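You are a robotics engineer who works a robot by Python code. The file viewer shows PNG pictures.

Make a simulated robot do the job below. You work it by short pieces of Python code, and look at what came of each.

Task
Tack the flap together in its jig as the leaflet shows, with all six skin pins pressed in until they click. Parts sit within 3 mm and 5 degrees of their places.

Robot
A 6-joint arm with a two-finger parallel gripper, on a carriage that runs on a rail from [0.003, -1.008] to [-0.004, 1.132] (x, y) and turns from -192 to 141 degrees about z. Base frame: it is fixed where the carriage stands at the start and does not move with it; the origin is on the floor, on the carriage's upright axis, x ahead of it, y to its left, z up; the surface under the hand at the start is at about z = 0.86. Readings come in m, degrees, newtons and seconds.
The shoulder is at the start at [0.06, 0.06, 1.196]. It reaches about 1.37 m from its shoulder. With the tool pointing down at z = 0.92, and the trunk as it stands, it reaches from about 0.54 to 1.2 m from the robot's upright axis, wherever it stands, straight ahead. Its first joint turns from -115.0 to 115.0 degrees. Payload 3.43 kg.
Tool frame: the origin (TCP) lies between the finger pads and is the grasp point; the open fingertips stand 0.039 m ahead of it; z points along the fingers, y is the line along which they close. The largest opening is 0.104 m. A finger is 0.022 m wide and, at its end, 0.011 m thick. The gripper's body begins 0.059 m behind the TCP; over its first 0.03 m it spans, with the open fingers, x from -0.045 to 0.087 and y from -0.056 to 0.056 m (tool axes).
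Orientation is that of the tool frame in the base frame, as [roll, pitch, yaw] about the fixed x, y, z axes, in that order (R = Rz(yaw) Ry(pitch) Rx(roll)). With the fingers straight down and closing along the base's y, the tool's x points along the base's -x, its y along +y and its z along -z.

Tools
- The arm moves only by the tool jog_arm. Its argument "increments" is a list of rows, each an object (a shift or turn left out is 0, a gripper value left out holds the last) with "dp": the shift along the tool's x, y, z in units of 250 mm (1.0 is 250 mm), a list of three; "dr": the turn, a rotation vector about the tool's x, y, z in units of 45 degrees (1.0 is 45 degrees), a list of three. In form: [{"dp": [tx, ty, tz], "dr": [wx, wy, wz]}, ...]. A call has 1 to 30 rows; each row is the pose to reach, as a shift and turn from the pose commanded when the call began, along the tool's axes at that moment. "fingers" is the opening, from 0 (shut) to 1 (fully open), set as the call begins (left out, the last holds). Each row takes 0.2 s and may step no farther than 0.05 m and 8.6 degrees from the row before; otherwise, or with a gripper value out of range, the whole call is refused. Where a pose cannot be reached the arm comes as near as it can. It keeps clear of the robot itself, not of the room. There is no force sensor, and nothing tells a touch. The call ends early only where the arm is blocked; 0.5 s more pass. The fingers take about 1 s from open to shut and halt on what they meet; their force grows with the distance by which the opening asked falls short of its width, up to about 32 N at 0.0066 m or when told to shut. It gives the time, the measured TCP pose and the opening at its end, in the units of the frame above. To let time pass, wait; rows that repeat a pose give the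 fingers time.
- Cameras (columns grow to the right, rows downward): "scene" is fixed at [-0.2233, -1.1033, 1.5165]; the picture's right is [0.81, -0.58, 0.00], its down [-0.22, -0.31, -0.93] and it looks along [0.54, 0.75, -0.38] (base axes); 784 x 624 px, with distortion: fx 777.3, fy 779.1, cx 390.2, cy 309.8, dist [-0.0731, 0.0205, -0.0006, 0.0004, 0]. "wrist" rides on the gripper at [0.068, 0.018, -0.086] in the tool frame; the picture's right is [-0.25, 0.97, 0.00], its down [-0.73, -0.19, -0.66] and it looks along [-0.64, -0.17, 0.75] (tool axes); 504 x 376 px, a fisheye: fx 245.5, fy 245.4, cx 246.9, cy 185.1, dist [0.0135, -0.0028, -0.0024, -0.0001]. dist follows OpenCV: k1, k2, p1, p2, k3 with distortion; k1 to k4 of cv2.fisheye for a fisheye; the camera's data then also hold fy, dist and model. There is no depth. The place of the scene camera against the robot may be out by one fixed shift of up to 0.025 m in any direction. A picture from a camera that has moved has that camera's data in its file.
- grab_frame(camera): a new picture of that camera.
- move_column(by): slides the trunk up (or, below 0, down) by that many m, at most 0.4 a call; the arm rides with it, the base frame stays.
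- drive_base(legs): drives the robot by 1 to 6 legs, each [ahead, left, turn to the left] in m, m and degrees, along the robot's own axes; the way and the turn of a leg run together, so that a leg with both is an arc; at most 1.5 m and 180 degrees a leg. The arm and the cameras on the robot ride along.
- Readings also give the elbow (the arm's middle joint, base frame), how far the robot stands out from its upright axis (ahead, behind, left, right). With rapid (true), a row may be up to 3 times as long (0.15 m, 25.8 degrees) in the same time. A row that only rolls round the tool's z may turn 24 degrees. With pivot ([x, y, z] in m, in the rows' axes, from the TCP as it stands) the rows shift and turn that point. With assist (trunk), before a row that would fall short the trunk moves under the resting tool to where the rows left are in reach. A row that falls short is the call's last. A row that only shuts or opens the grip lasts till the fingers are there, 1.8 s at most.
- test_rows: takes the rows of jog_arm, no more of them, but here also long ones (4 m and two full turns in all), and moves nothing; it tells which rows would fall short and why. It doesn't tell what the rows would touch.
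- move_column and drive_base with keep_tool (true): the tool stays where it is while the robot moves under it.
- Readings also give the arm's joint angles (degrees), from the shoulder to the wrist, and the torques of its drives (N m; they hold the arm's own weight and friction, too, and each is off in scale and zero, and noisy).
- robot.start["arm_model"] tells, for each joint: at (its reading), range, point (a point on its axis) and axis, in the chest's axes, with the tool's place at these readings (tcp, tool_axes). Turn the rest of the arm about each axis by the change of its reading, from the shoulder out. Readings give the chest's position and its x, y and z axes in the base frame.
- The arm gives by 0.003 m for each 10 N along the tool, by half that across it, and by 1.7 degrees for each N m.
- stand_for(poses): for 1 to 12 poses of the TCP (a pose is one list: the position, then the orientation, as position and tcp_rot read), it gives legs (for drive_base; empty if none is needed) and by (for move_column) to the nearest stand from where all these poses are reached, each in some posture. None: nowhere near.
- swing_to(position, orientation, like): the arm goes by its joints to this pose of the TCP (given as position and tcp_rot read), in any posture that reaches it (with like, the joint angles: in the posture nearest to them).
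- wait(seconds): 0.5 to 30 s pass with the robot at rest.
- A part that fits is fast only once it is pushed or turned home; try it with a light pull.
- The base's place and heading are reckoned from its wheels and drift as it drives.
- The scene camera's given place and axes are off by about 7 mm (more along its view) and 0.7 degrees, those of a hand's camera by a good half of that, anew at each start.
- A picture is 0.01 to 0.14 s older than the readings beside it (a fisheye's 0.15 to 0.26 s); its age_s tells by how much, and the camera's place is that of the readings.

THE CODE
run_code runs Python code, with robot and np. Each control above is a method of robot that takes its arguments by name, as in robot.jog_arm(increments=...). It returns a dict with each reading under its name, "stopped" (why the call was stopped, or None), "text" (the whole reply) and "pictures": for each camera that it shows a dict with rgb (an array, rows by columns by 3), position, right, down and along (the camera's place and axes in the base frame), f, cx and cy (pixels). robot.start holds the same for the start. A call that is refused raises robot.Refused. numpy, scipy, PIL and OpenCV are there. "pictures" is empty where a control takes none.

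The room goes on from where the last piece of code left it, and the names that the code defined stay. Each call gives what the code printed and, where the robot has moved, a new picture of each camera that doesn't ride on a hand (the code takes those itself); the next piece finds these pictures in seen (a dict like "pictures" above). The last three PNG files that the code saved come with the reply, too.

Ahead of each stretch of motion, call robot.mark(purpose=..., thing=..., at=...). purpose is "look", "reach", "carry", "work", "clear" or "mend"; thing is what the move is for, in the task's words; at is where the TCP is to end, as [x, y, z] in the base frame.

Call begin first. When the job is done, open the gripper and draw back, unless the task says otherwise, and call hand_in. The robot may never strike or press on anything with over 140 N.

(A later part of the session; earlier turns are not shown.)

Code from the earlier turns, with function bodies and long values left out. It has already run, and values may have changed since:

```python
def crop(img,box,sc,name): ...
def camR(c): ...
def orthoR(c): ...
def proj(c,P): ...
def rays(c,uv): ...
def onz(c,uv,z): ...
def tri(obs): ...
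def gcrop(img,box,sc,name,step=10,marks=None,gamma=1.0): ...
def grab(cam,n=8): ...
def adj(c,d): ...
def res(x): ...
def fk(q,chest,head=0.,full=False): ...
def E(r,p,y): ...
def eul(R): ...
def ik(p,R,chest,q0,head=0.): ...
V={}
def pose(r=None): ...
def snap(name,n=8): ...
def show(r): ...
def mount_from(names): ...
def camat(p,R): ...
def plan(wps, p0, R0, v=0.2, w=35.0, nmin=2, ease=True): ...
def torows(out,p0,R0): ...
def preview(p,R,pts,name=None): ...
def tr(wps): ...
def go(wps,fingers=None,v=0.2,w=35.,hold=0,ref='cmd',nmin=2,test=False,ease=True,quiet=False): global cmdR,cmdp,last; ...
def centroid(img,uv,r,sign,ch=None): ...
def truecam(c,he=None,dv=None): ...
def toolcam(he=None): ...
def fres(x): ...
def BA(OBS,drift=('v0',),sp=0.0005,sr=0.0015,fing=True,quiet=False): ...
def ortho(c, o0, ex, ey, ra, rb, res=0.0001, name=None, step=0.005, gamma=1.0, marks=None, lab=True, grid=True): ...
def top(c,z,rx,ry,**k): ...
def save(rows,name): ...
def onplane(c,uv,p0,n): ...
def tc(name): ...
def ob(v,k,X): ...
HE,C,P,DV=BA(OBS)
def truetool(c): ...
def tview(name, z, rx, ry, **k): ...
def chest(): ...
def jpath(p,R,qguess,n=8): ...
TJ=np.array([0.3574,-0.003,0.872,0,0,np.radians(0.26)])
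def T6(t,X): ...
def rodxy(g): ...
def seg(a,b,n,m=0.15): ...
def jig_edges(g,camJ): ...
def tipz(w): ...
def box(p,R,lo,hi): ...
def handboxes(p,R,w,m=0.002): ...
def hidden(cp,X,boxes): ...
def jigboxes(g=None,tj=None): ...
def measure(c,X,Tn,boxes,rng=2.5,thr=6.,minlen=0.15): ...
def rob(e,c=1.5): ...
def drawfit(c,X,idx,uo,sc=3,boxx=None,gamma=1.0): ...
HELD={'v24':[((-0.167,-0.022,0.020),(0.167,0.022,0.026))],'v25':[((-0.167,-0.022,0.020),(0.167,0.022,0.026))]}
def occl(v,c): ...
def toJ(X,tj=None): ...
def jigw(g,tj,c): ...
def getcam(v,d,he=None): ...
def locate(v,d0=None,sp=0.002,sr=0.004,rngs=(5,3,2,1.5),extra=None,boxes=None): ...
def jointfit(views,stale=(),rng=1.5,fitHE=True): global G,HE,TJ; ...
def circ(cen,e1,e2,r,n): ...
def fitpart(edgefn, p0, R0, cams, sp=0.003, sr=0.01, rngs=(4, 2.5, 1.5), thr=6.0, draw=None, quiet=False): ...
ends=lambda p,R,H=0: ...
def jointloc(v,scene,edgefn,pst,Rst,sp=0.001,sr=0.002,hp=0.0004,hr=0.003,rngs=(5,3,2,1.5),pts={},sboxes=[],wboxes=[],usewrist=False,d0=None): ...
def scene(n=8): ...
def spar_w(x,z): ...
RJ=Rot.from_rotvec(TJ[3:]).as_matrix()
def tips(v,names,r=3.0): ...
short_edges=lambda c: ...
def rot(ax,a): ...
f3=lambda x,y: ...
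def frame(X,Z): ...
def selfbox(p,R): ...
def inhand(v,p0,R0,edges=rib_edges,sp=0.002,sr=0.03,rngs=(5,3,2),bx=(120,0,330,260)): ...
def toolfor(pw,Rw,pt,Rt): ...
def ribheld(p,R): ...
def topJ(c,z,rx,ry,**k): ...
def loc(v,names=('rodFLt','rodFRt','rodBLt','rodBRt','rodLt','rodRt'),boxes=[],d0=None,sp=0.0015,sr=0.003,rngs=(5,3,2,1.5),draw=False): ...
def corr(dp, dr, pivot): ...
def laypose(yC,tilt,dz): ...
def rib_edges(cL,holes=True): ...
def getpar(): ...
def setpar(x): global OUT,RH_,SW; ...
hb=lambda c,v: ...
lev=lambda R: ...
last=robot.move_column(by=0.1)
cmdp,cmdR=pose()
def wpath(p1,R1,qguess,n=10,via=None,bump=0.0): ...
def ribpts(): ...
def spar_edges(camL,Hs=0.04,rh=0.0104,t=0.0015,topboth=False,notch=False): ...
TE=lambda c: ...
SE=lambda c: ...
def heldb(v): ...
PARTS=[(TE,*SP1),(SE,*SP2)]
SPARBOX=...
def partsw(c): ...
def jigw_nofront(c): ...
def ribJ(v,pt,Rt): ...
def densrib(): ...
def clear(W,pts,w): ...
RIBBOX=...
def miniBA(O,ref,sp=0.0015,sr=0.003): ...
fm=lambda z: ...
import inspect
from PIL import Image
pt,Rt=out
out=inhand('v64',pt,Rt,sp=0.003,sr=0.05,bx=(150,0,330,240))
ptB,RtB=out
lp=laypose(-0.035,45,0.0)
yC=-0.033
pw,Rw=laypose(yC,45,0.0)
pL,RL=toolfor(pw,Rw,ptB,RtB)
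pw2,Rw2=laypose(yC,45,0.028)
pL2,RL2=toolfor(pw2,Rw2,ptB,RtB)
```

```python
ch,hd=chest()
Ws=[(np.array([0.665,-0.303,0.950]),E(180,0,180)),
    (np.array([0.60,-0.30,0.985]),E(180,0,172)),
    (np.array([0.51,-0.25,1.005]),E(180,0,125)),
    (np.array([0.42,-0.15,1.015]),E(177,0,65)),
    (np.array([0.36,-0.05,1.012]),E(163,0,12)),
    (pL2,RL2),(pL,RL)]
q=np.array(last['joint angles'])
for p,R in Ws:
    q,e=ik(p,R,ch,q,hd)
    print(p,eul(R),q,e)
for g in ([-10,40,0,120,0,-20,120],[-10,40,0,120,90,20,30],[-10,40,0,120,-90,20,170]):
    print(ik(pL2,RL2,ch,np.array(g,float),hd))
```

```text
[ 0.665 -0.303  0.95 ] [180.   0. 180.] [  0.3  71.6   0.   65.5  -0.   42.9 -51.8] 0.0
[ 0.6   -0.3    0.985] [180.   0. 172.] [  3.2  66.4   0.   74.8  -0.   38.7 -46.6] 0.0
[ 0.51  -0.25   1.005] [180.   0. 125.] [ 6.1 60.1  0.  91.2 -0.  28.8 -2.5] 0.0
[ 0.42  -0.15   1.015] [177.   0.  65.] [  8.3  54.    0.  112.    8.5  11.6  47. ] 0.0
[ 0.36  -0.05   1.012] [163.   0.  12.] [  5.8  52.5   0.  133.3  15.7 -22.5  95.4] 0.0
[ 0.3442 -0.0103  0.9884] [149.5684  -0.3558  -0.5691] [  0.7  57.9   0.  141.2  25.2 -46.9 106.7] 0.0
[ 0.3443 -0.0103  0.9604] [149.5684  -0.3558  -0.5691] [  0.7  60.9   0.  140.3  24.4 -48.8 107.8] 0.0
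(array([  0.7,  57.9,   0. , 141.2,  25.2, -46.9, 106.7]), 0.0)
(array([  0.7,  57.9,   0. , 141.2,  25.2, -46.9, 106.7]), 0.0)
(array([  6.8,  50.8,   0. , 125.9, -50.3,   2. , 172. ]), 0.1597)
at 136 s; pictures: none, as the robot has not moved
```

```python
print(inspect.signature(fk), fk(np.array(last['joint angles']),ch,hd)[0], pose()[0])
from scipy.interpolate import PchipInterpolator
q0,_=ik(cmdp,cmdR,ch,np.array(last['joint angles']),hd)
Q=np.array([q0,[0.3,71.6,0,65.5,0,42.9,-51.8],[3.2,66.4,0,74.8,0,38.7,-46.6],[6.1,60.1,0,91.2,0,28.8,-2.5],[8.0,54.3,0,112,4,10,48],[5.5,53,0,133.3,14,-24,93],ik(pL2,RL2,ch,np.array([0.7,57.9,0,141.2,25.2,-46.9,106.7]),hd)[0]])
s=np.array([0,0.6,1.3,2.5,3.8,5.1,6.0])
pc=PchipInterpolator(s,Q)
WP=[fk(pc(t),ch,hd) for t in np.linspace(0,6,25)[1:]]
WP[-1]=(pL2,RL2)
dr=densrib()
for (p,R),t in zip(WP,np.linspace(0,6,25)[1:]):
    P=(dr@RtB.T+ptB)@R.T+p
    print(p,eul(R).round(0),pc(t).round(0)[[4,5,6]],'rib zmin %.3f'%P[:,2].min(),'ymax %.3f'%P[:,1].max())
print(go(WP,v=0.16,w=45,test=True))
```

```text
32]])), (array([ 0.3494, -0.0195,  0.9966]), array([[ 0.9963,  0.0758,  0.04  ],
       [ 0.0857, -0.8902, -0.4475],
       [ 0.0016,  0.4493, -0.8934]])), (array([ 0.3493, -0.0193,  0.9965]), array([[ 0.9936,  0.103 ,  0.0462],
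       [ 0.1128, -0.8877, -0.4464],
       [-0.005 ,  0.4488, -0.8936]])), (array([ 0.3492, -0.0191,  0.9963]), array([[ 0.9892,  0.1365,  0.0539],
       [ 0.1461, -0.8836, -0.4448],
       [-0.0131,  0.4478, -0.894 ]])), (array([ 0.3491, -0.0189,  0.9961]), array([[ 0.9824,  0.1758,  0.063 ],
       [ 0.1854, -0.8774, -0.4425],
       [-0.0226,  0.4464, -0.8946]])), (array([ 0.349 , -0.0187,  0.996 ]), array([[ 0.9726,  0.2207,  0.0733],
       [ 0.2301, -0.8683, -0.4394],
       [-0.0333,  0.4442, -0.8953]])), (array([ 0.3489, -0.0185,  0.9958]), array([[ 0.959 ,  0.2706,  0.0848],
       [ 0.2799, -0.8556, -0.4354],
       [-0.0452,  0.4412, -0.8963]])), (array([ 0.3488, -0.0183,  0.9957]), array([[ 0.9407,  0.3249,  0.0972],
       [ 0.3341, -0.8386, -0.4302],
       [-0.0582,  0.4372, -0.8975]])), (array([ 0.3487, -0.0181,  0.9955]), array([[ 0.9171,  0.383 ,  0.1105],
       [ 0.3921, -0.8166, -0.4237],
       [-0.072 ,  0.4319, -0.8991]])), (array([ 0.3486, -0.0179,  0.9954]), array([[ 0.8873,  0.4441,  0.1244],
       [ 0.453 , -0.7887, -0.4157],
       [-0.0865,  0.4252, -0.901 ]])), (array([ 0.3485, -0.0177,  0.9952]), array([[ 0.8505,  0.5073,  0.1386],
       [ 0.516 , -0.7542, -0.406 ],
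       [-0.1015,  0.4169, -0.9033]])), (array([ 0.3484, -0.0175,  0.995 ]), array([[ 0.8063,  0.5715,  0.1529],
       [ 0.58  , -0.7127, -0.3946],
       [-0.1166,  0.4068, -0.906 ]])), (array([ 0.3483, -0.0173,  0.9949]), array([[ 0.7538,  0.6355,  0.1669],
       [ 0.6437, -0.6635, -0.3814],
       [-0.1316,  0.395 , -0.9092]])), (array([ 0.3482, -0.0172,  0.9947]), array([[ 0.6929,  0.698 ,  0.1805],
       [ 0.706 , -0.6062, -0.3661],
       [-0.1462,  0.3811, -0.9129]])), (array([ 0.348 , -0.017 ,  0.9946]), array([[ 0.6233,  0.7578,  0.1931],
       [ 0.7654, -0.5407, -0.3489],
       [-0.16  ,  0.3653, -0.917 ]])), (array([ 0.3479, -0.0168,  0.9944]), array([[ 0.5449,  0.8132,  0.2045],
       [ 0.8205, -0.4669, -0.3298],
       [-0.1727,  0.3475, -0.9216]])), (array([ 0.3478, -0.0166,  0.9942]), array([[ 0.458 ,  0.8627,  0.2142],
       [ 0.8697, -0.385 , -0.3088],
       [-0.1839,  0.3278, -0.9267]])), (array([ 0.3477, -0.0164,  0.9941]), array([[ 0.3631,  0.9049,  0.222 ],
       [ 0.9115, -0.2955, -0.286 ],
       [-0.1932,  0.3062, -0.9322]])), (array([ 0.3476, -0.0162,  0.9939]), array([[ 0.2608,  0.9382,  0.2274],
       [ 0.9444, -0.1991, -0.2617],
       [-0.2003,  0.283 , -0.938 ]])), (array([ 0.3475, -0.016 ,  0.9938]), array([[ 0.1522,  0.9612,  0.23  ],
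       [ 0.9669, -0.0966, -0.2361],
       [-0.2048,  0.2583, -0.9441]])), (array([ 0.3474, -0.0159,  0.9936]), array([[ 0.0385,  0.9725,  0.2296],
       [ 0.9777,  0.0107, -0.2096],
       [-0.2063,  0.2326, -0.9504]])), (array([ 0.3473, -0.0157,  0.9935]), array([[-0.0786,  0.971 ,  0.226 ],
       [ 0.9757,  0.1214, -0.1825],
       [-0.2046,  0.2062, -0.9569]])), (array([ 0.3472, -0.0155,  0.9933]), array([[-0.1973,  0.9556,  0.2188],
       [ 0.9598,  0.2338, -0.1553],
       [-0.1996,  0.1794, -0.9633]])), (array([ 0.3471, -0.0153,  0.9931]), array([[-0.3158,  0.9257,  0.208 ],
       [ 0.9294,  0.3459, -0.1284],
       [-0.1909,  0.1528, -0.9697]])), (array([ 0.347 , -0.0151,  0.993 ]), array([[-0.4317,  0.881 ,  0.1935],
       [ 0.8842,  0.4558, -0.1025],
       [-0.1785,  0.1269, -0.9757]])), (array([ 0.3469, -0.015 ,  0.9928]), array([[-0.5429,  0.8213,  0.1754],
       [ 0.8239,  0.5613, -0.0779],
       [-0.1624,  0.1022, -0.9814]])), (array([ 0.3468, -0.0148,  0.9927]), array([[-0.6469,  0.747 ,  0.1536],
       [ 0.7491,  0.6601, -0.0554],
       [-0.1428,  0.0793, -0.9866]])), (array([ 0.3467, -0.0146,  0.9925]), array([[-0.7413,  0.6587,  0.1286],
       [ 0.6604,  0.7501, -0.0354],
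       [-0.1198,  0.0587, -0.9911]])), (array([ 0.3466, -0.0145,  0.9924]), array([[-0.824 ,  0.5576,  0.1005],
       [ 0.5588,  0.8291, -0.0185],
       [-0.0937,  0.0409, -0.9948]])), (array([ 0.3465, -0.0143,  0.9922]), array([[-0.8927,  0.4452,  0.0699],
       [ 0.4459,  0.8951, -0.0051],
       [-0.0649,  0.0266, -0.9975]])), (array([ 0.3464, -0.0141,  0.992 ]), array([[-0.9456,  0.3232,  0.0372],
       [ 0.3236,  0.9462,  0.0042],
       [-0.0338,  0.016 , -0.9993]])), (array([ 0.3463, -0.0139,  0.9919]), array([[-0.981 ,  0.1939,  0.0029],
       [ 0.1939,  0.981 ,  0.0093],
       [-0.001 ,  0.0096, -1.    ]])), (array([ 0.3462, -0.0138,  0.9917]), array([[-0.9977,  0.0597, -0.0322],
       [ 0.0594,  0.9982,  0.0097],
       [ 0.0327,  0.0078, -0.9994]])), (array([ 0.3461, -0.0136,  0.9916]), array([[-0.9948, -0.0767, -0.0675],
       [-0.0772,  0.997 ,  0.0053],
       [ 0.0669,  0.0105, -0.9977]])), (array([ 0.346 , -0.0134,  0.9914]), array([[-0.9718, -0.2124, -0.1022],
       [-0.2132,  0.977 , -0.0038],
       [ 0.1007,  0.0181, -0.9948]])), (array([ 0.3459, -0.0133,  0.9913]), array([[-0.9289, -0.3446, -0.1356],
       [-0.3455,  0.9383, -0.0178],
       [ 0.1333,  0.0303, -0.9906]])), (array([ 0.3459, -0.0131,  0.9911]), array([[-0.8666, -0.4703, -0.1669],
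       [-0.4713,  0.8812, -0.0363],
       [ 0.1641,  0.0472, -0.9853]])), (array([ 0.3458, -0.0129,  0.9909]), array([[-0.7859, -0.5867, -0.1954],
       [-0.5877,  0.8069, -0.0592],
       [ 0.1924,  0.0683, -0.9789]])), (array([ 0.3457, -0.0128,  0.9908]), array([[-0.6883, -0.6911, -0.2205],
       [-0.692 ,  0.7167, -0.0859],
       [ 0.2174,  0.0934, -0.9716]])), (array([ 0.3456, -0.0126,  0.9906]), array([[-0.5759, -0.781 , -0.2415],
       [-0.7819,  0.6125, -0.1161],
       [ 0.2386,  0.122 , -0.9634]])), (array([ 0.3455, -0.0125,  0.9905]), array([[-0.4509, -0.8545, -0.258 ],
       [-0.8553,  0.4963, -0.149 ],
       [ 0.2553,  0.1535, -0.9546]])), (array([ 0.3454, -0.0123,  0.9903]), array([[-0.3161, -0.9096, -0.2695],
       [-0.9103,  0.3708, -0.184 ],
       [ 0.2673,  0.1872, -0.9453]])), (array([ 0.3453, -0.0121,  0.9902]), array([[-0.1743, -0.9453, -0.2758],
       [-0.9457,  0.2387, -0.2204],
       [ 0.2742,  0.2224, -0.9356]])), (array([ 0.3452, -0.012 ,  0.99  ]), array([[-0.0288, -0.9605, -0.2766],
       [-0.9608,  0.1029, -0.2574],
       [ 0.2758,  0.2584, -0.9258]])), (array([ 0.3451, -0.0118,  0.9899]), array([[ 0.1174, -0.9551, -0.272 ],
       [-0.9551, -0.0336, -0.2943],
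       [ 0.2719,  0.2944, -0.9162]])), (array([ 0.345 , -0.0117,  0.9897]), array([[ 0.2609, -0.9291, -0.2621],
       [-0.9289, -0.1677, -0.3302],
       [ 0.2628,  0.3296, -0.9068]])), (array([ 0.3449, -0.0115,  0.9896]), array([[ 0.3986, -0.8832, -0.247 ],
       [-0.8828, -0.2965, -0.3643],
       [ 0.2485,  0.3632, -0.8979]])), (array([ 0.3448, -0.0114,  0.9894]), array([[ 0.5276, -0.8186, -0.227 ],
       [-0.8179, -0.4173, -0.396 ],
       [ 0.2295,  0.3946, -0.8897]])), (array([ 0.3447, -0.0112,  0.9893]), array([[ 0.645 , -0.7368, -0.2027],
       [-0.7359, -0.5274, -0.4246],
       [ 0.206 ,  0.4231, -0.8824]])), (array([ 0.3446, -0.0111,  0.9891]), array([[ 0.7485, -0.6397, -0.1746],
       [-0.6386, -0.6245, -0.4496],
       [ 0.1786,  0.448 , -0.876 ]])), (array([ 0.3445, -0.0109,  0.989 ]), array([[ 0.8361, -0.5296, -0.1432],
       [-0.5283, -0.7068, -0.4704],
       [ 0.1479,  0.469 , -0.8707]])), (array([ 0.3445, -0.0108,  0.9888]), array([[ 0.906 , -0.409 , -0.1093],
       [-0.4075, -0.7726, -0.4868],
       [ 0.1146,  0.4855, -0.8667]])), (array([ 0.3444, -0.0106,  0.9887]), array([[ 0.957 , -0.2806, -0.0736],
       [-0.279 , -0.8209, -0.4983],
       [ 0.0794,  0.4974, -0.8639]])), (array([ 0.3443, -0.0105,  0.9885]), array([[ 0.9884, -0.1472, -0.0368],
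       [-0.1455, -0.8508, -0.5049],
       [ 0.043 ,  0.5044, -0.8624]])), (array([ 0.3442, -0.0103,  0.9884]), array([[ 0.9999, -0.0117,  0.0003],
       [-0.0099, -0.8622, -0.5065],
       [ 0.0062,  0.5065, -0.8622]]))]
at 136 s; pictures: scene
```

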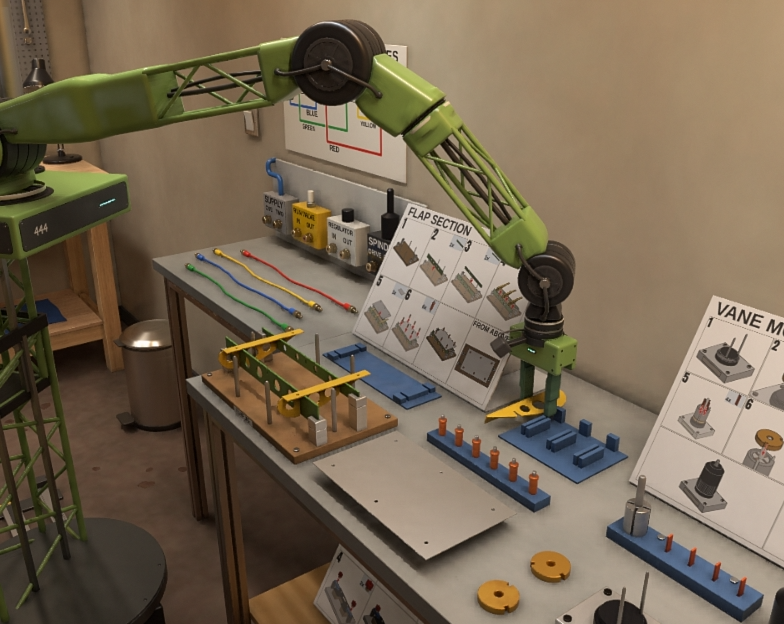

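```python
from scipy.spatial.transform import Rotation as Rot, Slerp
def plan2(WP,v=0.2,w=38.,ramp=0.5,nmin=2):
    Ps=np.array([cmdp]+[p for p,R in WP]); Rs=Rot.from_matrix(np.array([cmdR]+[R for p,R in WP]))
    d=np.linalg.norm(np.diff(Ps,axis=0),axis=1); a=np.degrees((Rs[:-1].inv()*Rs[1:]).magnitude())
    dt=np.maximum(np.maximum(d/v,a/w),1e-4); s=np.r_[0,np.cumsum(dt)]; S=s[-1]
    rp=min(ramp,S); T=S+rp; n=max(nmin,int(np.ceil(T/0.2))); t=np.arange(1,n+1)/n*T
    u=np.where(t<rp,t**2/(2*rp),np.where(t>T-rp,S-(T-t)**2/(2*rp),t-rp/2)); u=np.clip(u,0,S)
    P=np.c_[[np.interp(u,s,Ps[:,k]) for k in range(3)]].T; R=Slerp(s,Rs)(u).as_matrix()
    return list(zip(P,R))
def rows2(out,p0,R0):
    rows=[];prev=np.zeros(3)
    for p,R in out:
        rv=Rot.from_matrix(R0.T@R).as_rotvec(); n=np.linalg.norm(rv)
        if n>1e-6:
            alt=rv/n*(n-2*np.pi)
            if np.linalg.norm(alt-prev)<np.linalg.norm(rv-prev): rv=alt
        prev=rv
        rows.append({'dp':(R0.T@(p-p0)/0.25).tolist(),'dr':(np.degrees(rv)/45).tolist()})
    return rows
def go2(WP,fingers=None,v=0.2,w=38.,hold=0,test=False,ramp=0.5):
    global cmdp,cmdR,last
    out=plan2(WP,v,w,ramp); out+= [out[-1]]*hold
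    print('rows',len(out))
    if test:
        sub=out if len(out)<=30 else [out[int(round(i))] for i in np.linspace(0,len(out)-1,30)]
        print(robot.test_rows(increments=rows2(sub,cmdp,cmdR))['text'][:600]); return out
    assert len(out)<=30
    rows=rows2(out,cmdp,cmdR)
    t=robot.test_rows(increments=rows)['text']
    if not t.startswith(OKTXT): raise RuntimeError(t)
    kw={} if fingers is None else {'fingers':fingers}
    last=robot.jog_arm(increments=rows,**kw); cmdp,cmdR=out[-1]
    show(last); p,R=pose(); print('   err mm',((p-cmdp)*1000).round(1),'deg',np.degrees(Rot.from_matrix(R@cmdR.T).as_rotvec()).round(1))
    return last
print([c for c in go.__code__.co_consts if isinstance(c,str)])
for (p,R),t in list(zip(WP,np.linspace(0,6,25)[1:]))[::2]:
    P=(dr@RtB.T+ptB)@R.T+p
    print(p,eul(R).round(0),pc(t).round(0)[[4,5,6]],'rib zmin %.3f'%P[:,2].min(),'ymax %.3f'%P[:,1].max())
o=go2(WP,v=0.18,w=41,hold=0,test=True)
print([ (round(float(np.linalg.norm(a[0]-b[0])*1000)),round(float(np.degrees(Rot.from_matrix(a[1].T@b[1]).magnitude())),1)) for a,b in zip(o[:-1],o[1:])])
```

```text
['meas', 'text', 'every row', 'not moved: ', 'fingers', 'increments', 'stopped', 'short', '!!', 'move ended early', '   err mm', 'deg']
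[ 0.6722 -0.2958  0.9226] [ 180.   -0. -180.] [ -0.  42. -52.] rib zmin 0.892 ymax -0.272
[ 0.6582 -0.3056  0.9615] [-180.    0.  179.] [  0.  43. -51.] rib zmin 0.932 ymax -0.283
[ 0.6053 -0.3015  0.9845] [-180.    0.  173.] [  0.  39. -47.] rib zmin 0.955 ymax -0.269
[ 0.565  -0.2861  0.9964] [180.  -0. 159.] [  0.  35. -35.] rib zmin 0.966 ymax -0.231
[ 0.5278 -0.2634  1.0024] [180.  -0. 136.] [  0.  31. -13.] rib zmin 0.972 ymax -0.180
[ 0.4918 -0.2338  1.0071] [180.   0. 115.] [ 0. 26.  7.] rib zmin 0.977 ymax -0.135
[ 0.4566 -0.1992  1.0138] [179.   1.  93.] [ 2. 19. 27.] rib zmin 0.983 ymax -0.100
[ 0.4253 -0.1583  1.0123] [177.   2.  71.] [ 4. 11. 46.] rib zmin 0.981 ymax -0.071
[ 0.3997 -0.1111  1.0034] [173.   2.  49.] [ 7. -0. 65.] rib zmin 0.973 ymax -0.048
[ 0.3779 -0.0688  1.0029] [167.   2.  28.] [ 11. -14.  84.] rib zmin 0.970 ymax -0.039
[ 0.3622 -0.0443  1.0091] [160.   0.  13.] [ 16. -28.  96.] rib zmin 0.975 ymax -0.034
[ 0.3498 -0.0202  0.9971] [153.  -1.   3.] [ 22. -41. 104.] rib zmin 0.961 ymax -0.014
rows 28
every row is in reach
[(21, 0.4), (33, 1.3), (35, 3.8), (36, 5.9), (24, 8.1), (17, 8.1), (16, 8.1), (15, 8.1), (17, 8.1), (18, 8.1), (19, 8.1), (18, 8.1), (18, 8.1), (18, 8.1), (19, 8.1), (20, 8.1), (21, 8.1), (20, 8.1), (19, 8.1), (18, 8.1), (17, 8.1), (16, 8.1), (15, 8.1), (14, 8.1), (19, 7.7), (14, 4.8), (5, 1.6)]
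at 136 s; pictures: scene
```

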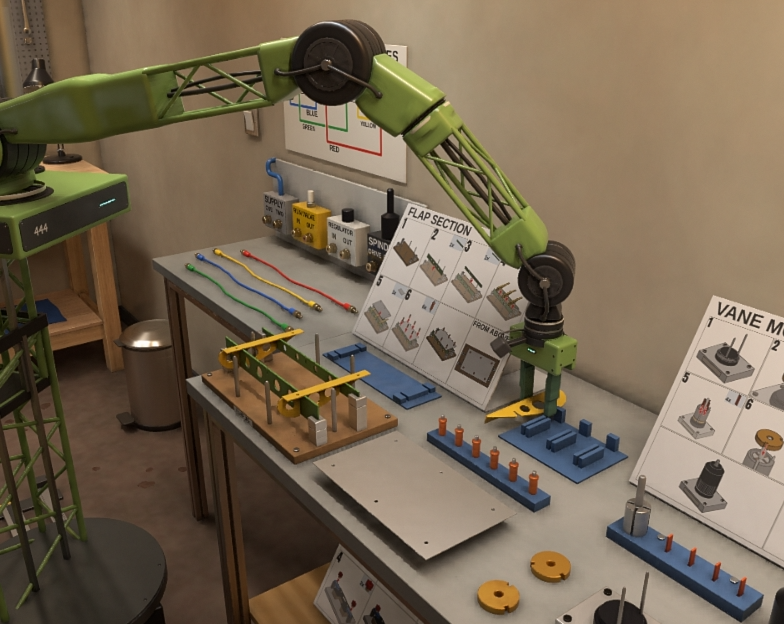

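```python
OKTXT='every row'
robot.mark(purpose="carry",thing="third rib",at=pL.round(4).tolist())
r=go2(WP,v=0.18,w=41,hold=2)
v=snap('v65')
out=inhand('v65',ptB,RtB,sp=0.003,sr=0.05,bx=(150,0,330,240))
print(out)
Image.fromarray(V['v65']['rgb']).resize((1512,1128),Image.LANCZOS).save('a.png')
```

```text
rows 30
t 142.5 p [0.3436, -0.0117, 0.991] rot [149.7, -0.5, -0.4] w 0.0455 q [0.8, 57.6, 0.0, 141.3, 24.8, -46.6, 106.7] tau [0.62, -55.47, 0.19, 3.02, 0.14, -0.84, 0.02] chest [-0.0014, 0.5421, 1.2963] stop None
   err mm [-0.6 -1.4  2.6] deg [ 0.1 -0.1  0.2]
fit n [162] inl [134] med [0.25] d [ 0.23 -0.2   0.42] [-0.83 -0.51 -0.21] sd [0.07 0.03 0.17] [0.17 0.13 0.04]
(array([0.0131, 0.0187, 0.0185]), array([[ 0.9998, -0.    ,  0.0187],
       [-0.0181, -0.2652,  0.964 ],
       [ 0.0049, -0.9642, -0.2652]]))
at 143 s; pictures: scene, a.png
```

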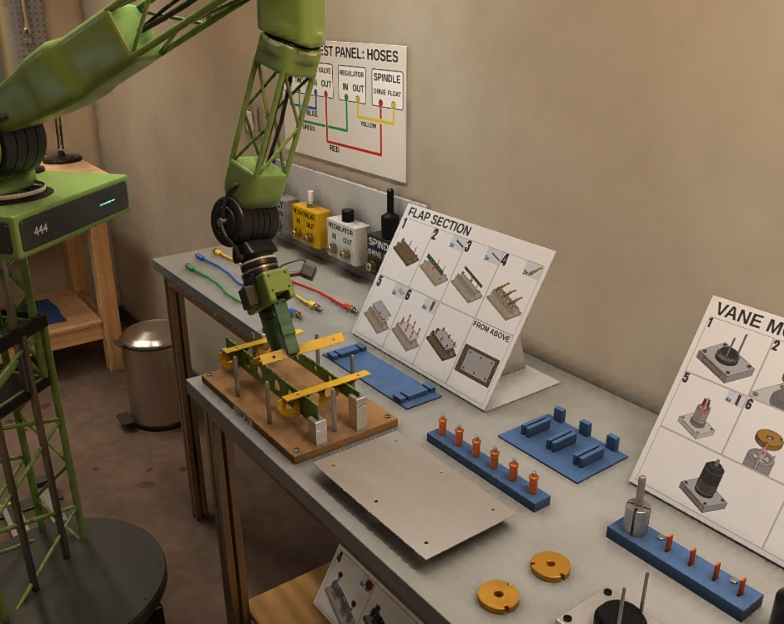

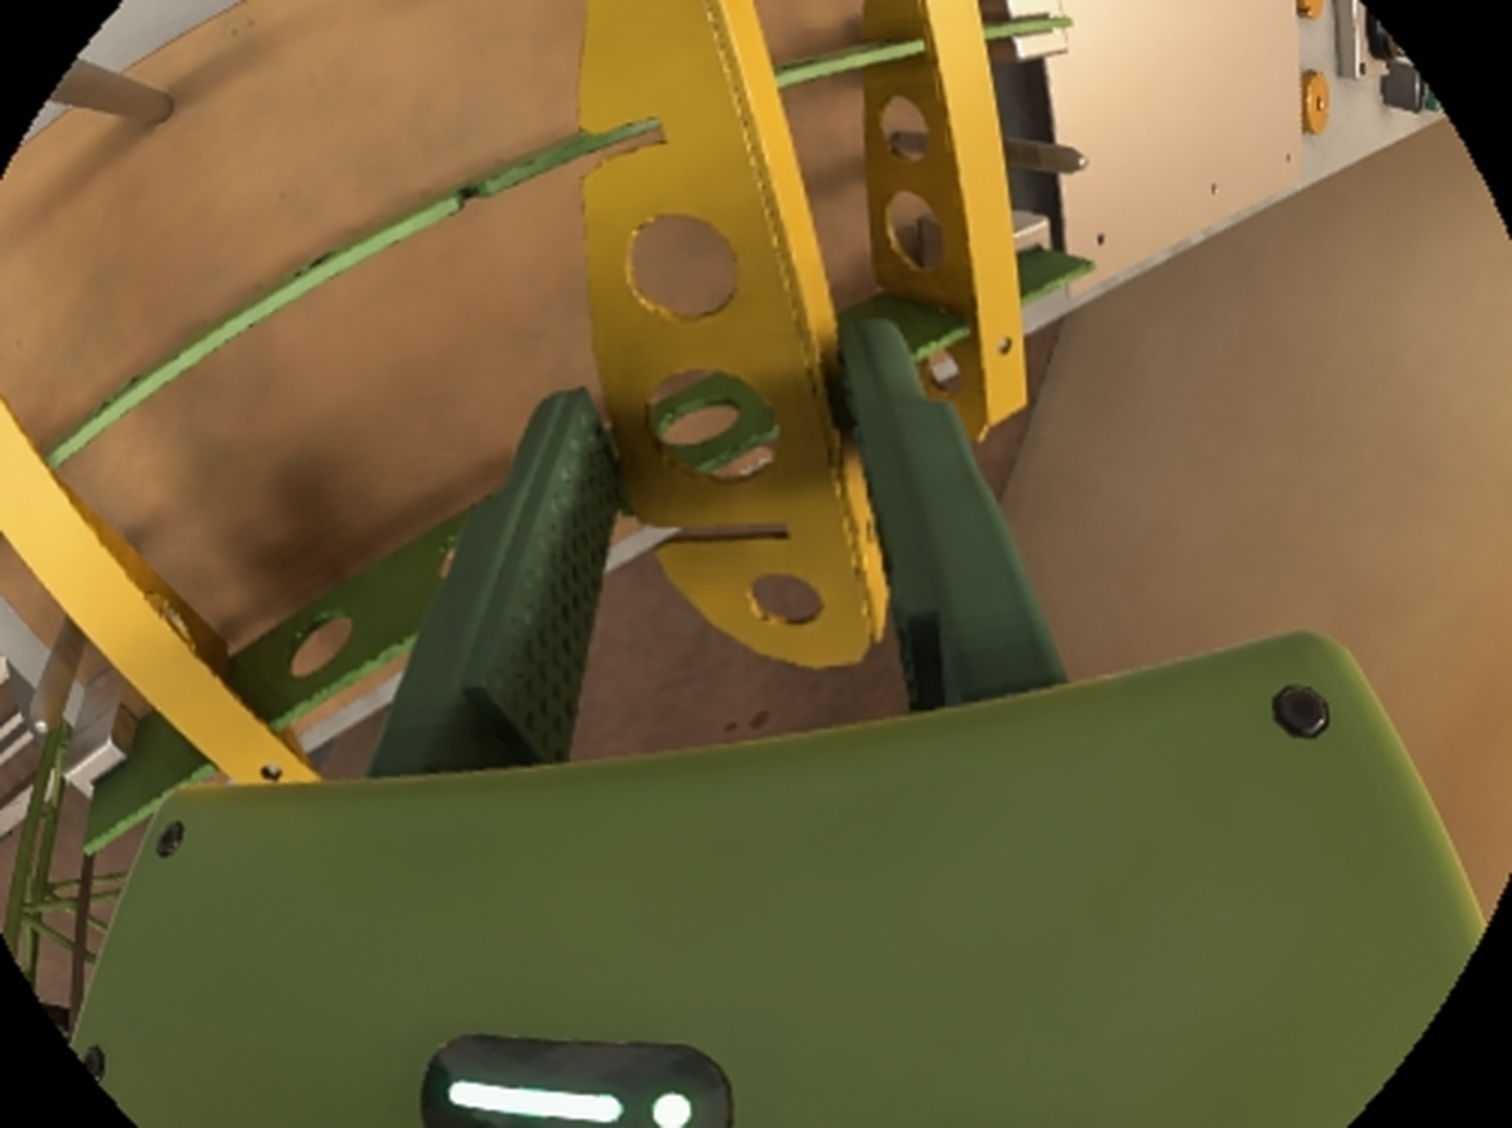

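```python
ptB,RtB=out
print(list(HELD.keys())[-8:]); k=list(HELD.keys())[-1]; print(HELD[k])
print(len(RIBBOX), type(PARTS), list(PARTS.keys()) if isinstance(PARTS,dict) else len(PARTS))
print([(k,(DV[k][:3]*1000).round(1),np.degrees(DV[k][3:]).round(2),V[k]['tp'].round(3),eul(V[k]['tR']).round(0)) for k in list(DV.keys())[-16:]])
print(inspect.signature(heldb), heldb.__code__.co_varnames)
print(ribheld(ptB,RtB))
```

```text
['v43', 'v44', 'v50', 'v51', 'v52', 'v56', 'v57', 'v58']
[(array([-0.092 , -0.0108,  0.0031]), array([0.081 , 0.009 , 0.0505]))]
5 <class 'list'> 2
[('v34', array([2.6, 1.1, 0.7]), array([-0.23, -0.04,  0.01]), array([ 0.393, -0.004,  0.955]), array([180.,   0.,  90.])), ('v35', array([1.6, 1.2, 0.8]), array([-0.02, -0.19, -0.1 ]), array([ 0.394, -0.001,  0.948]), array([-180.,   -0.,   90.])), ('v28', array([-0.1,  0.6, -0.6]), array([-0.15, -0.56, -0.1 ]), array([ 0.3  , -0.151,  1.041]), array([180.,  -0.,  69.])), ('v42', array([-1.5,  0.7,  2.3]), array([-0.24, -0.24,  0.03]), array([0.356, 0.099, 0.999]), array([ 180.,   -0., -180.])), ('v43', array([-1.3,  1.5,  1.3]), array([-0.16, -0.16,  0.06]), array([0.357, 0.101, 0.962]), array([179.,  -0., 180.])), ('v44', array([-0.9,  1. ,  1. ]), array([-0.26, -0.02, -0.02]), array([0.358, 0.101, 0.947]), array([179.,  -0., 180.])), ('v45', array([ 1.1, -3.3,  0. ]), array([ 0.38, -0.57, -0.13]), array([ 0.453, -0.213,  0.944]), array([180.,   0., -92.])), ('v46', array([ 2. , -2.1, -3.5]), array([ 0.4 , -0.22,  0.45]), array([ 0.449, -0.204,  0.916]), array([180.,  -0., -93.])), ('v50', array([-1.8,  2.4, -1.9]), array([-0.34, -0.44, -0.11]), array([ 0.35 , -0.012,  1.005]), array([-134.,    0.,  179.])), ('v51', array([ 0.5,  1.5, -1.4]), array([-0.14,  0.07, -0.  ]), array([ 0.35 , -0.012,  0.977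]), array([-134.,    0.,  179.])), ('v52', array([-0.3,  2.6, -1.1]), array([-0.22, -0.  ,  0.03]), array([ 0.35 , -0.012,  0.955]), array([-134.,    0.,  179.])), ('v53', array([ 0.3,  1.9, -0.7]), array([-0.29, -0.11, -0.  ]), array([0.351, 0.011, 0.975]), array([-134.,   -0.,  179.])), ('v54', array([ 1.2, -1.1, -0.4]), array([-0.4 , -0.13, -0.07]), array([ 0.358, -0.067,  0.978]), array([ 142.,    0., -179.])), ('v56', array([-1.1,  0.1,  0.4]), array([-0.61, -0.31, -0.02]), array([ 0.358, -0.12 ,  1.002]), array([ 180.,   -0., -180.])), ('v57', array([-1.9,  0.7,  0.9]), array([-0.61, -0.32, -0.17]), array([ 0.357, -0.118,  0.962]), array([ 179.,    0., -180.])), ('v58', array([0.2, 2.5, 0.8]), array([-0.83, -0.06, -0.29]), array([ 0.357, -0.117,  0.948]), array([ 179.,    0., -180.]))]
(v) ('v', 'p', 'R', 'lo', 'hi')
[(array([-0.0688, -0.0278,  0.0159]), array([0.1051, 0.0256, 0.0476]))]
at 143 s; pictures: none, as the robot has not moved
```

```python
HELD['v65']=ribheld(ptB,RtB)
print(PARTS); print([ (type(b),len(b)) for b in RIBBOX]); print(RIBBOX[0]); print(len(SPARBOX))
d=loc('v65',boxes=RIBBOX,d0=np.zeros(6),sp=0.003,sr=0.008,draw=True)
ribJ('v65',ptB,RtB)
```

```text
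[(<function <lambda> at 0x7f6b8799ce00>, array([ 0.3186, -0.0024,  0.9017]), array([[ 1.    , -0.0047, -0.0084],
       [ 0.0047,  1.    , -0.0008],
       [ 0.0084,  0.0008,  1.    ]])), (<function <lambda> at 0x7f6b87979b20>, array([ 0.3954, -0.0023,  0.9174]), array([[ 0.9998, -0.0042, -0.0213],
       [ 0.0042,  1.    , -0.0003],
       [ 0.0213,  0.0002,  0.9998]]))]
[(<class 'tuple'>, 4), (<class 'tuple'>, 4), (<class 'tuple'>, 4), (<class 'tuple'>, 4), (<class 'tuple'>, 4)]
(array([ 0.3525, -0.36  ,  0.882 ]), array([[1., 0., 0.],
       [0., 1., 0.],
       [0., 0., 1.]]), array([-0.0795, -0.139 , -0.002 ]), array([0.0795, 0.139 , 0.002 ]))
2
v65 n 222 inl 159 tips 1 d [-0.38 -0.96  3.54] [ 0.66 -0.68 -0.14] sd [0.19 0.16 0.14] [0.05 0.07 0.02]
origin [1.1, -34.0, 114.1] slot ends [[-37.3, -24.1, 104.0], [39.7, -24.2, 104.4]] mouths [[-37.1, -2.9, 82.7], [39.8, -14.6, 94.9]] F [[-37.3, -43.9, 101.2], [39.7, -44.0, 101.6]] rot [44.9  -0.34 -0.06]
at 143 s; pictures: none, as the robot has not moved
```

```python
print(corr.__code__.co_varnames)
p1,R1=corr([-1.9,4,-7],[0,0.2,0],cmdp)
p2,R2=corr([-1.9,6,-19],[0,0.2,0],cmdp)
print(p1-cmdp,p2-cmdp)
r=go2([(p1,R1),(p2,R2)],v=0.04,hold=3)
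v=snap('v66')
ptB,RtB=inhand('v66',ptB,RtB,sp=0.001,sr=0.02,bx=(150,0,330,240))
HELD['v66']=ribheld(ptB,RtB)
d=loc('v66',boxes=RIBBOX,d0=DV['v65'],sp=0.003,sr=0.008)
ribJ('v66',ptB,RtB)
Image.fromarray(V['v66']['rgb']).resize((1512,1128),Image.LANCZOS).save('a.png')
```

```text
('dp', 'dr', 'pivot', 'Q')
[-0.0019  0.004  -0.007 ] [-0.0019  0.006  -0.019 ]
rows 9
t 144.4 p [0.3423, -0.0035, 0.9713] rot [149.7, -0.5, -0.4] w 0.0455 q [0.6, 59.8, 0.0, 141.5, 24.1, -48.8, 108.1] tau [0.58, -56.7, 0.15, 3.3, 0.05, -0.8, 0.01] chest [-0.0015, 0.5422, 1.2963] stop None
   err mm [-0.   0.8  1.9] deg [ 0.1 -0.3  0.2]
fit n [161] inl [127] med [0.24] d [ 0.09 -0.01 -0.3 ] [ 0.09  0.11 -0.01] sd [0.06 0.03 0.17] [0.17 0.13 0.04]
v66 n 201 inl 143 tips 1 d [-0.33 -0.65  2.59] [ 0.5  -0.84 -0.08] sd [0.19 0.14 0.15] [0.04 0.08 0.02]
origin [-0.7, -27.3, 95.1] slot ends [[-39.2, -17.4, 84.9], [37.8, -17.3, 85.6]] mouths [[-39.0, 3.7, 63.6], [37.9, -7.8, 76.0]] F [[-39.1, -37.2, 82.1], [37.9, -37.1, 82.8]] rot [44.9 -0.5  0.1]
at 144 s; pictures: scene, a.png
```

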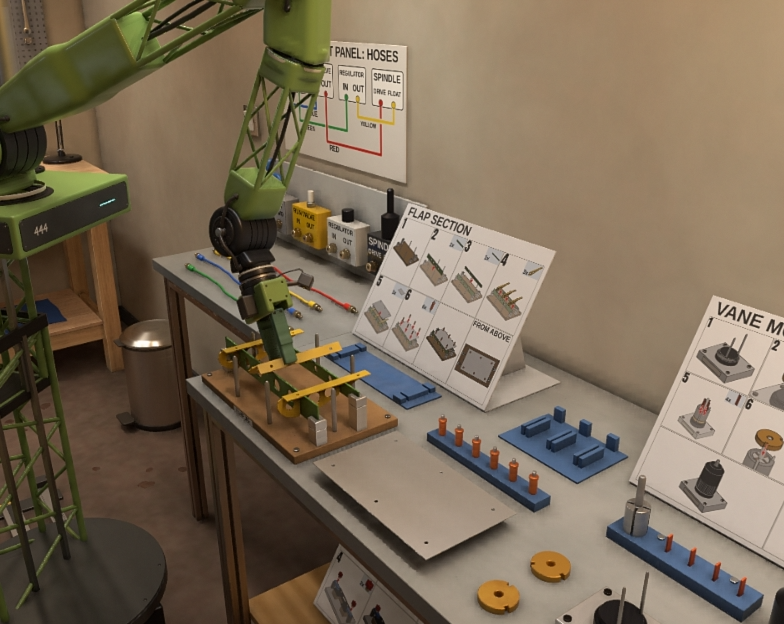

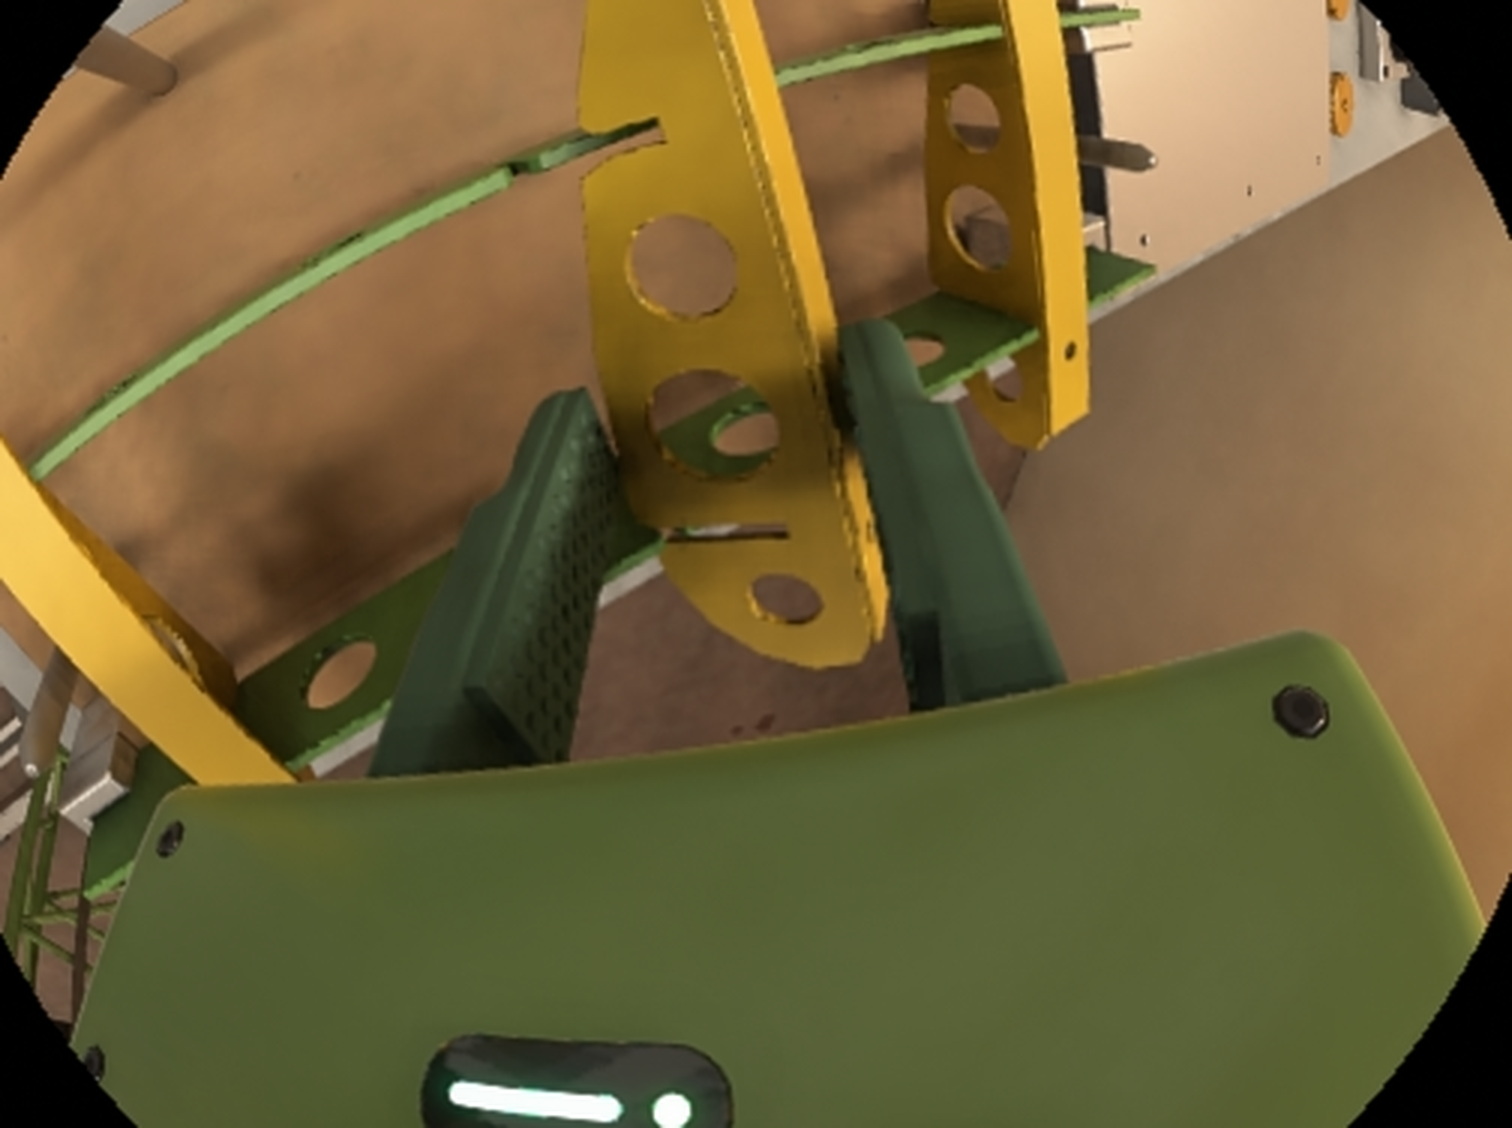

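```python
p2,R2=corr([0,0,-12.5],[0,0.2,0],cmdp)
r=go2([(p2,R2)],v=0.03,hold=3)
v=snap('v67')
ptB,RtB=inhand('v67',ptB,RtB,sp=0.001,sr=0.02,bx=(150,0,330,240))
HELD['v67']=ribheld(ptB,RtB)
d=loc('v67',boxes=RIBBOX,d0=DV['v66'],sp=0.003,sr=0.008)
ribJ('v67',ptB,RtB)
Image.fromarray(V['v67']['rgb']).resize((1512,1128),Image.LANCZOS).save('a.png')
```

```text
rows 8
t 146.1 p [0.3424, -0.0036, 0.9604] rot [149.3, 0.0, -0.4] w 0.0455 q [0.3, 61.1, 0.0, 140.9, 24.8, -49.6, 107.8] tau [0.73, -55.45, -0.01, 3.5, 0.05, -0.19, -0.06] chest [-0.0015, 0.5422, 1.2963] stop None
   err mm [0.1 0.7 3.5] deg [-0.3 -0.   0.2]
fit n [157] inl [125] med [0.28] d [-0.2   0.03 -0.21] [ 0.19  0.74 -0.11] sd [0.07 0.03 0.17] [0.17 0.13 0.04]
v67 n 192 inl 144 tips 0 d [ 0.08 -0.95  2.64] [ 0.58 -0.83  0.01] sd [0.18 0.14 0.17] [0.04 0.09 0.02]
origin [-0.4, -27.4, 83.3] slot ends [[-38.9, -18.0, 73.0], [38.1, -17.2, 73.6]] mouths [[-38.9, 3.1, 51.7], [38.1, -7.7, 64.0]] F [[-38.7, -37.8, 70.3], [38.3, -37.0, 70.9]] rot [44.69 -0.44  0.59]
at 146 s; pictures: scene, a.png
```

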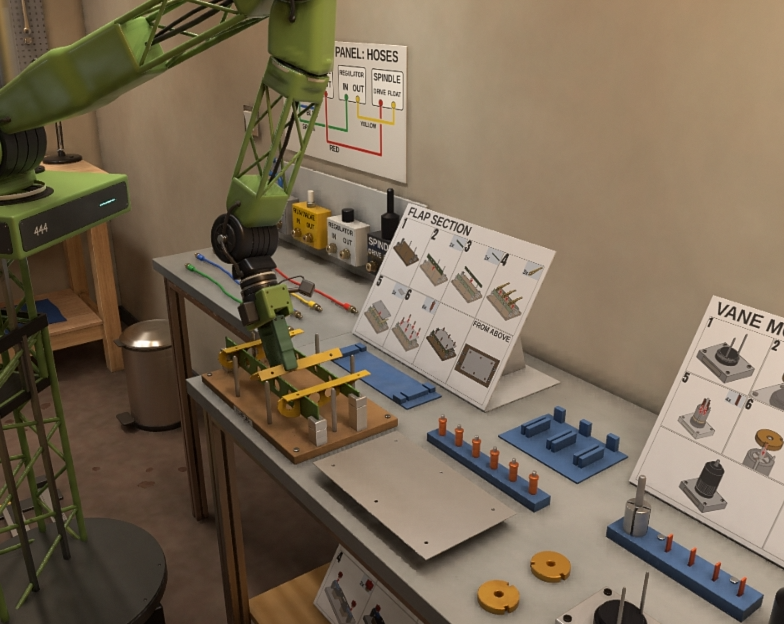

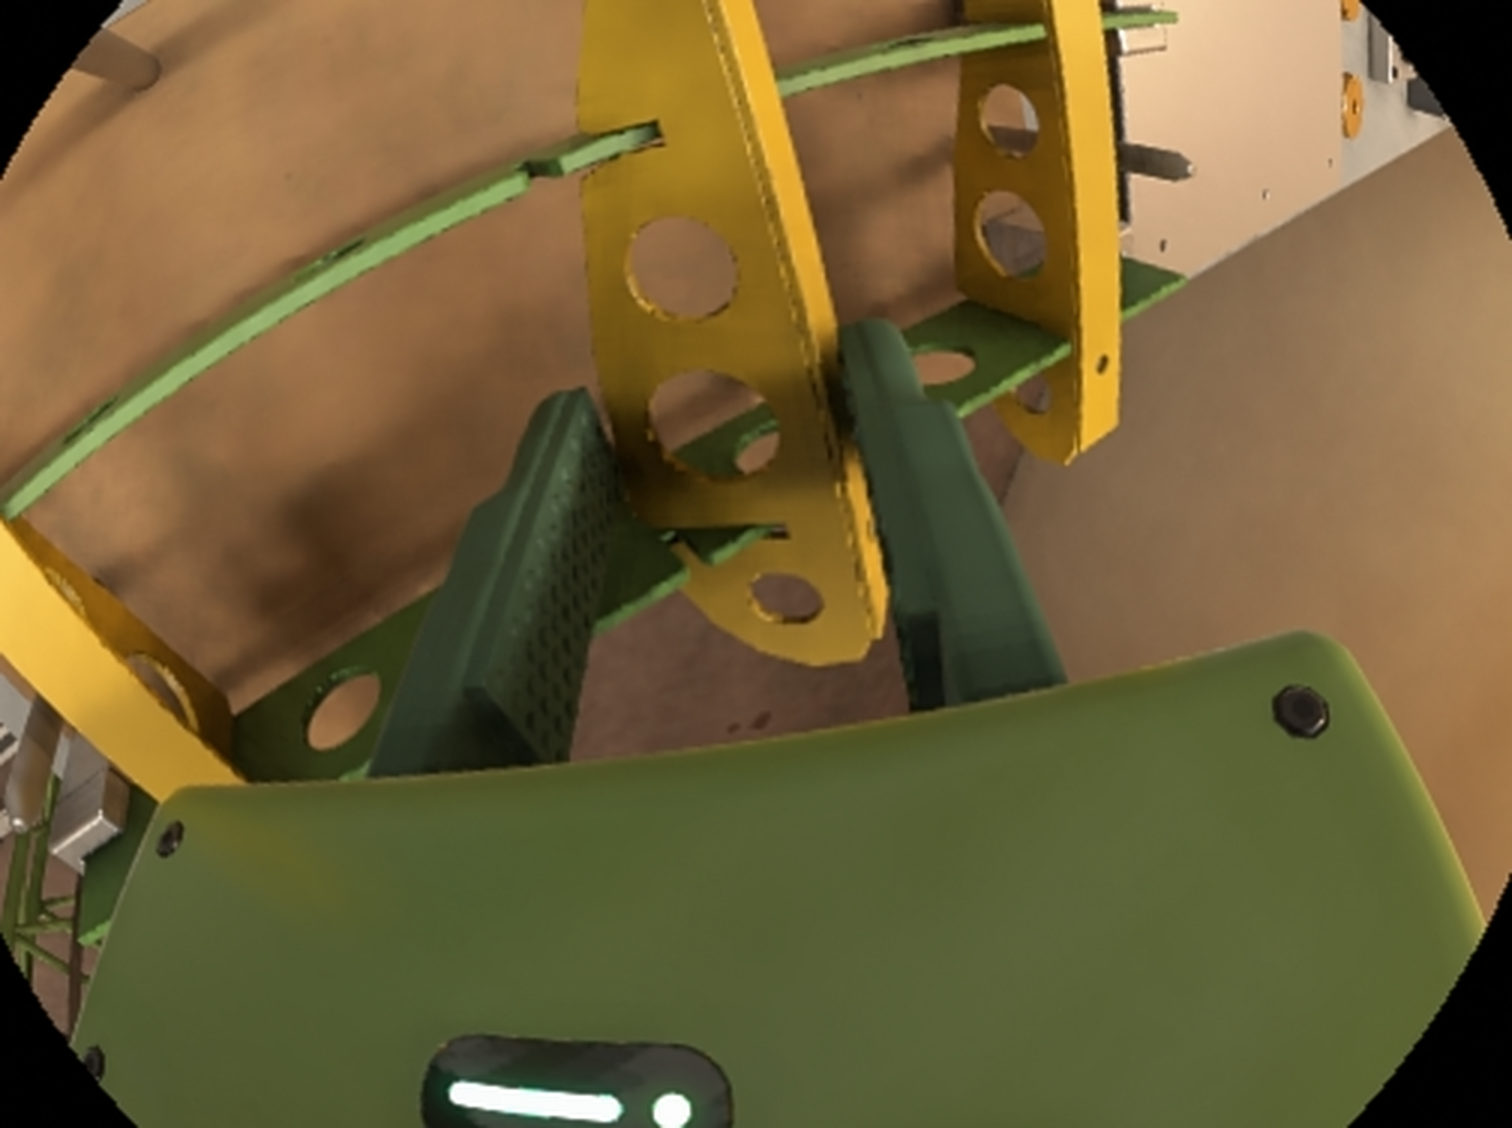

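```python
Rh=RJ@rot('x',38)
Fw=T6(TJ,np.array([[-0.0003,-0.0374,0.0695]]))[0]
ph=Fw-Rh@np.array([0,-0.016,-0.002])
print(toJ(ph) if callable(toJ) else '')
prZ=np.array([-0.0005,-0.0079,0.0048]); RrZ=np.diag([1.,-1,-1])
pG,RG=toolfor(ph,Rh,prZ,RrZ)
pG0=pG-RG[:,2]*0.026
ch,hd=chest()
print(pG,eul(RG),ik(pG0,RG,ch,np.array([5,50,0,125,-20,40,130.]),hd),ik(pG,RG,ch,np.array([5,50,0,125,-20,40,130.]),hd))
pU=pG.copy()
pw,Rw=T6(TJ,np.array([[-0.0005,0.0005,0.087]]))[0],RJ
pS,RS=toolfor(pw,Rw,prZ,RrZ)
print(pS,eul(RS),ik(pS,RS,ch,np.array([5,50,0,135,0,-10,130.]),hd))
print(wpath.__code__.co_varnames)
print(handboxes(np.zeros(3),np.eye(3),0.03,0))
```

```text
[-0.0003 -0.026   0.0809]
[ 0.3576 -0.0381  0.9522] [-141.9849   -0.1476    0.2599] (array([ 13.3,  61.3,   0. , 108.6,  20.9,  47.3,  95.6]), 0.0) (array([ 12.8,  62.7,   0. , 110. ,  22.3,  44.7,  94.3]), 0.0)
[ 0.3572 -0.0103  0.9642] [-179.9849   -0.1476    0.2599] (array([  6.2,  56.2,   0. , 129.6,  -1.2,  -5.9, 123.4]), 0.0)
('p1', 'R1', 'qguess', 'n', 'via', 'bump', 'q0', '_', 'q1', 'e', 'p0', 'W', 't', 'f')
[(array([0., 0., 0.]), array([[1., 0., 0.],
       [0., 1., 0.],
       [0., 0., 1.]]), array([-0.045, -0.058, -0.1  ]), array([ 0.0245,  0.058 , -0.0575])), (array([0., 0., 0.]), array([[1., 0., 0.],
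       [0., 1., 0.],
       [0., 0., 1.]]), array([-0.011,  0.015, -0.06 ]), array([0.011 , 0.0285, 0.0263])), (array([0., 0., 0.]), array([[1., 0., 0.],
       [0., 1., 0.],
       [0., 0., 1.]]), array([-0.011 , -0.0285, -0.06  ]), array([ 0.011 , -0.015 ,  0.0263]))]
at 146 s; pictures: none, as the robot has not moved
```

```python
def wp2(p0,R0,qg0,p1,R1,qg1,n=12,posf=None,bump=0.0):
    ch,hd=chest()
    q0,_=ik(p0,R0,ch,np.array(qg0,float),hd); q1,e=ik(p1,R1,ch,np.array(qg1,float),hd)
    from scipy.optimize import least_squares
    W=[];q=q0.copy()
    for t in np.arange(1,n+1)/n:
        pt_=p0+(p1-p0)*t+np.array([0,0,bump*np.sin(np.pi*t)]) if posf is None else posf(t)
        qq=q0+(q1-q0)*t
        def f(x):
            a=qq.copy(); a[[0,1,3]]=x; return (fk(a,ch,hd)[0]-pt_)*1000
        x=least_squares(f,qq[[0,1,3]]).x; qq[[0,1,3]]=x
        W.append(fk(qq,ch,hd))
    W[-1]=(p1,R1)
    return W
pr_=cmdp-cmdR[:,2]*0.030
W1=[(pr_,cmdR)]+wp2(pr_,cmdR,last['joint angles'],pG0,RG,[13.3,61.3,0,108.6,20.9,47.3,95.6],bump=0.022)
ribw=densrib()@Rh.T+ph
print('hanging rib',clear(W1,ribw,0.058))
seated=np.vstack([densrib()@RJ.T+T6(TJ,np.array([[-0.0005,y,0.0718]]))[0] for y in (0.110,-0.1095)])
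rods=T6(TJ,np.array([[x,y,0.079] for x,y in [(-0.073,0.0554),(-0.073,-0.0632),(0.0942,0.0554),(0.0942,-0.0632),(0.0006,0.1325),(0.0006,-0.1484)]]))
print('seated',clear(W1+[(pG,RG)],np.vstack([seated,rods]),0.058))
for p,R in W1: print(p,eul(R).round(0))
o=go2(W1,v=0.12,w=40,test=True)
```

```text
hanging rib [17, 19, 22, 24, 25, 25, 24, 22, 19, 18, 18, 20, 21]
seated [49, 52, 55, 56, 55, 55, 54, 49, 46, 43, 37, 30, 21, 18]
[0.3425 0.0109 0.9827] [150.   0.  -1.]
[0.3438 0.0055 0.9876] [154.   0.  -2.]
[0.345  0.0001 0.9921] [159.   0.  -3.]
[ 0.3463 -0.0054  0.9958] [164.   0.  -3.]
[ 0.3475 -0.0108  0.9985] [170.   1.  -4.]
[ 0.3488 -0.0162  0.9998] [175.   1.  -4.]
[ 0.3501 -0.0216  0.9997] [-179.    1.   -4.]
[ 0.3513 -0.027   0.9981] [-174.    1.   -4.]
[ 0.3526 -0.0324  0.9951] [-168.    1.   -3.]
[ 0.3538 -0.0379  0.9908] [-161.    1.   -2.]
[ 0.3551 -0.0433  0.9854] [-155.    1.   -2.]
[ 0.3564 -0.0487  0.9792] [-149.    0.   -1.]
[ 0.3576 -0.0541  0.9727] [-142.   -0.    0.]
rows 13
every row is in reach
at 146 s; pictures: scene
```

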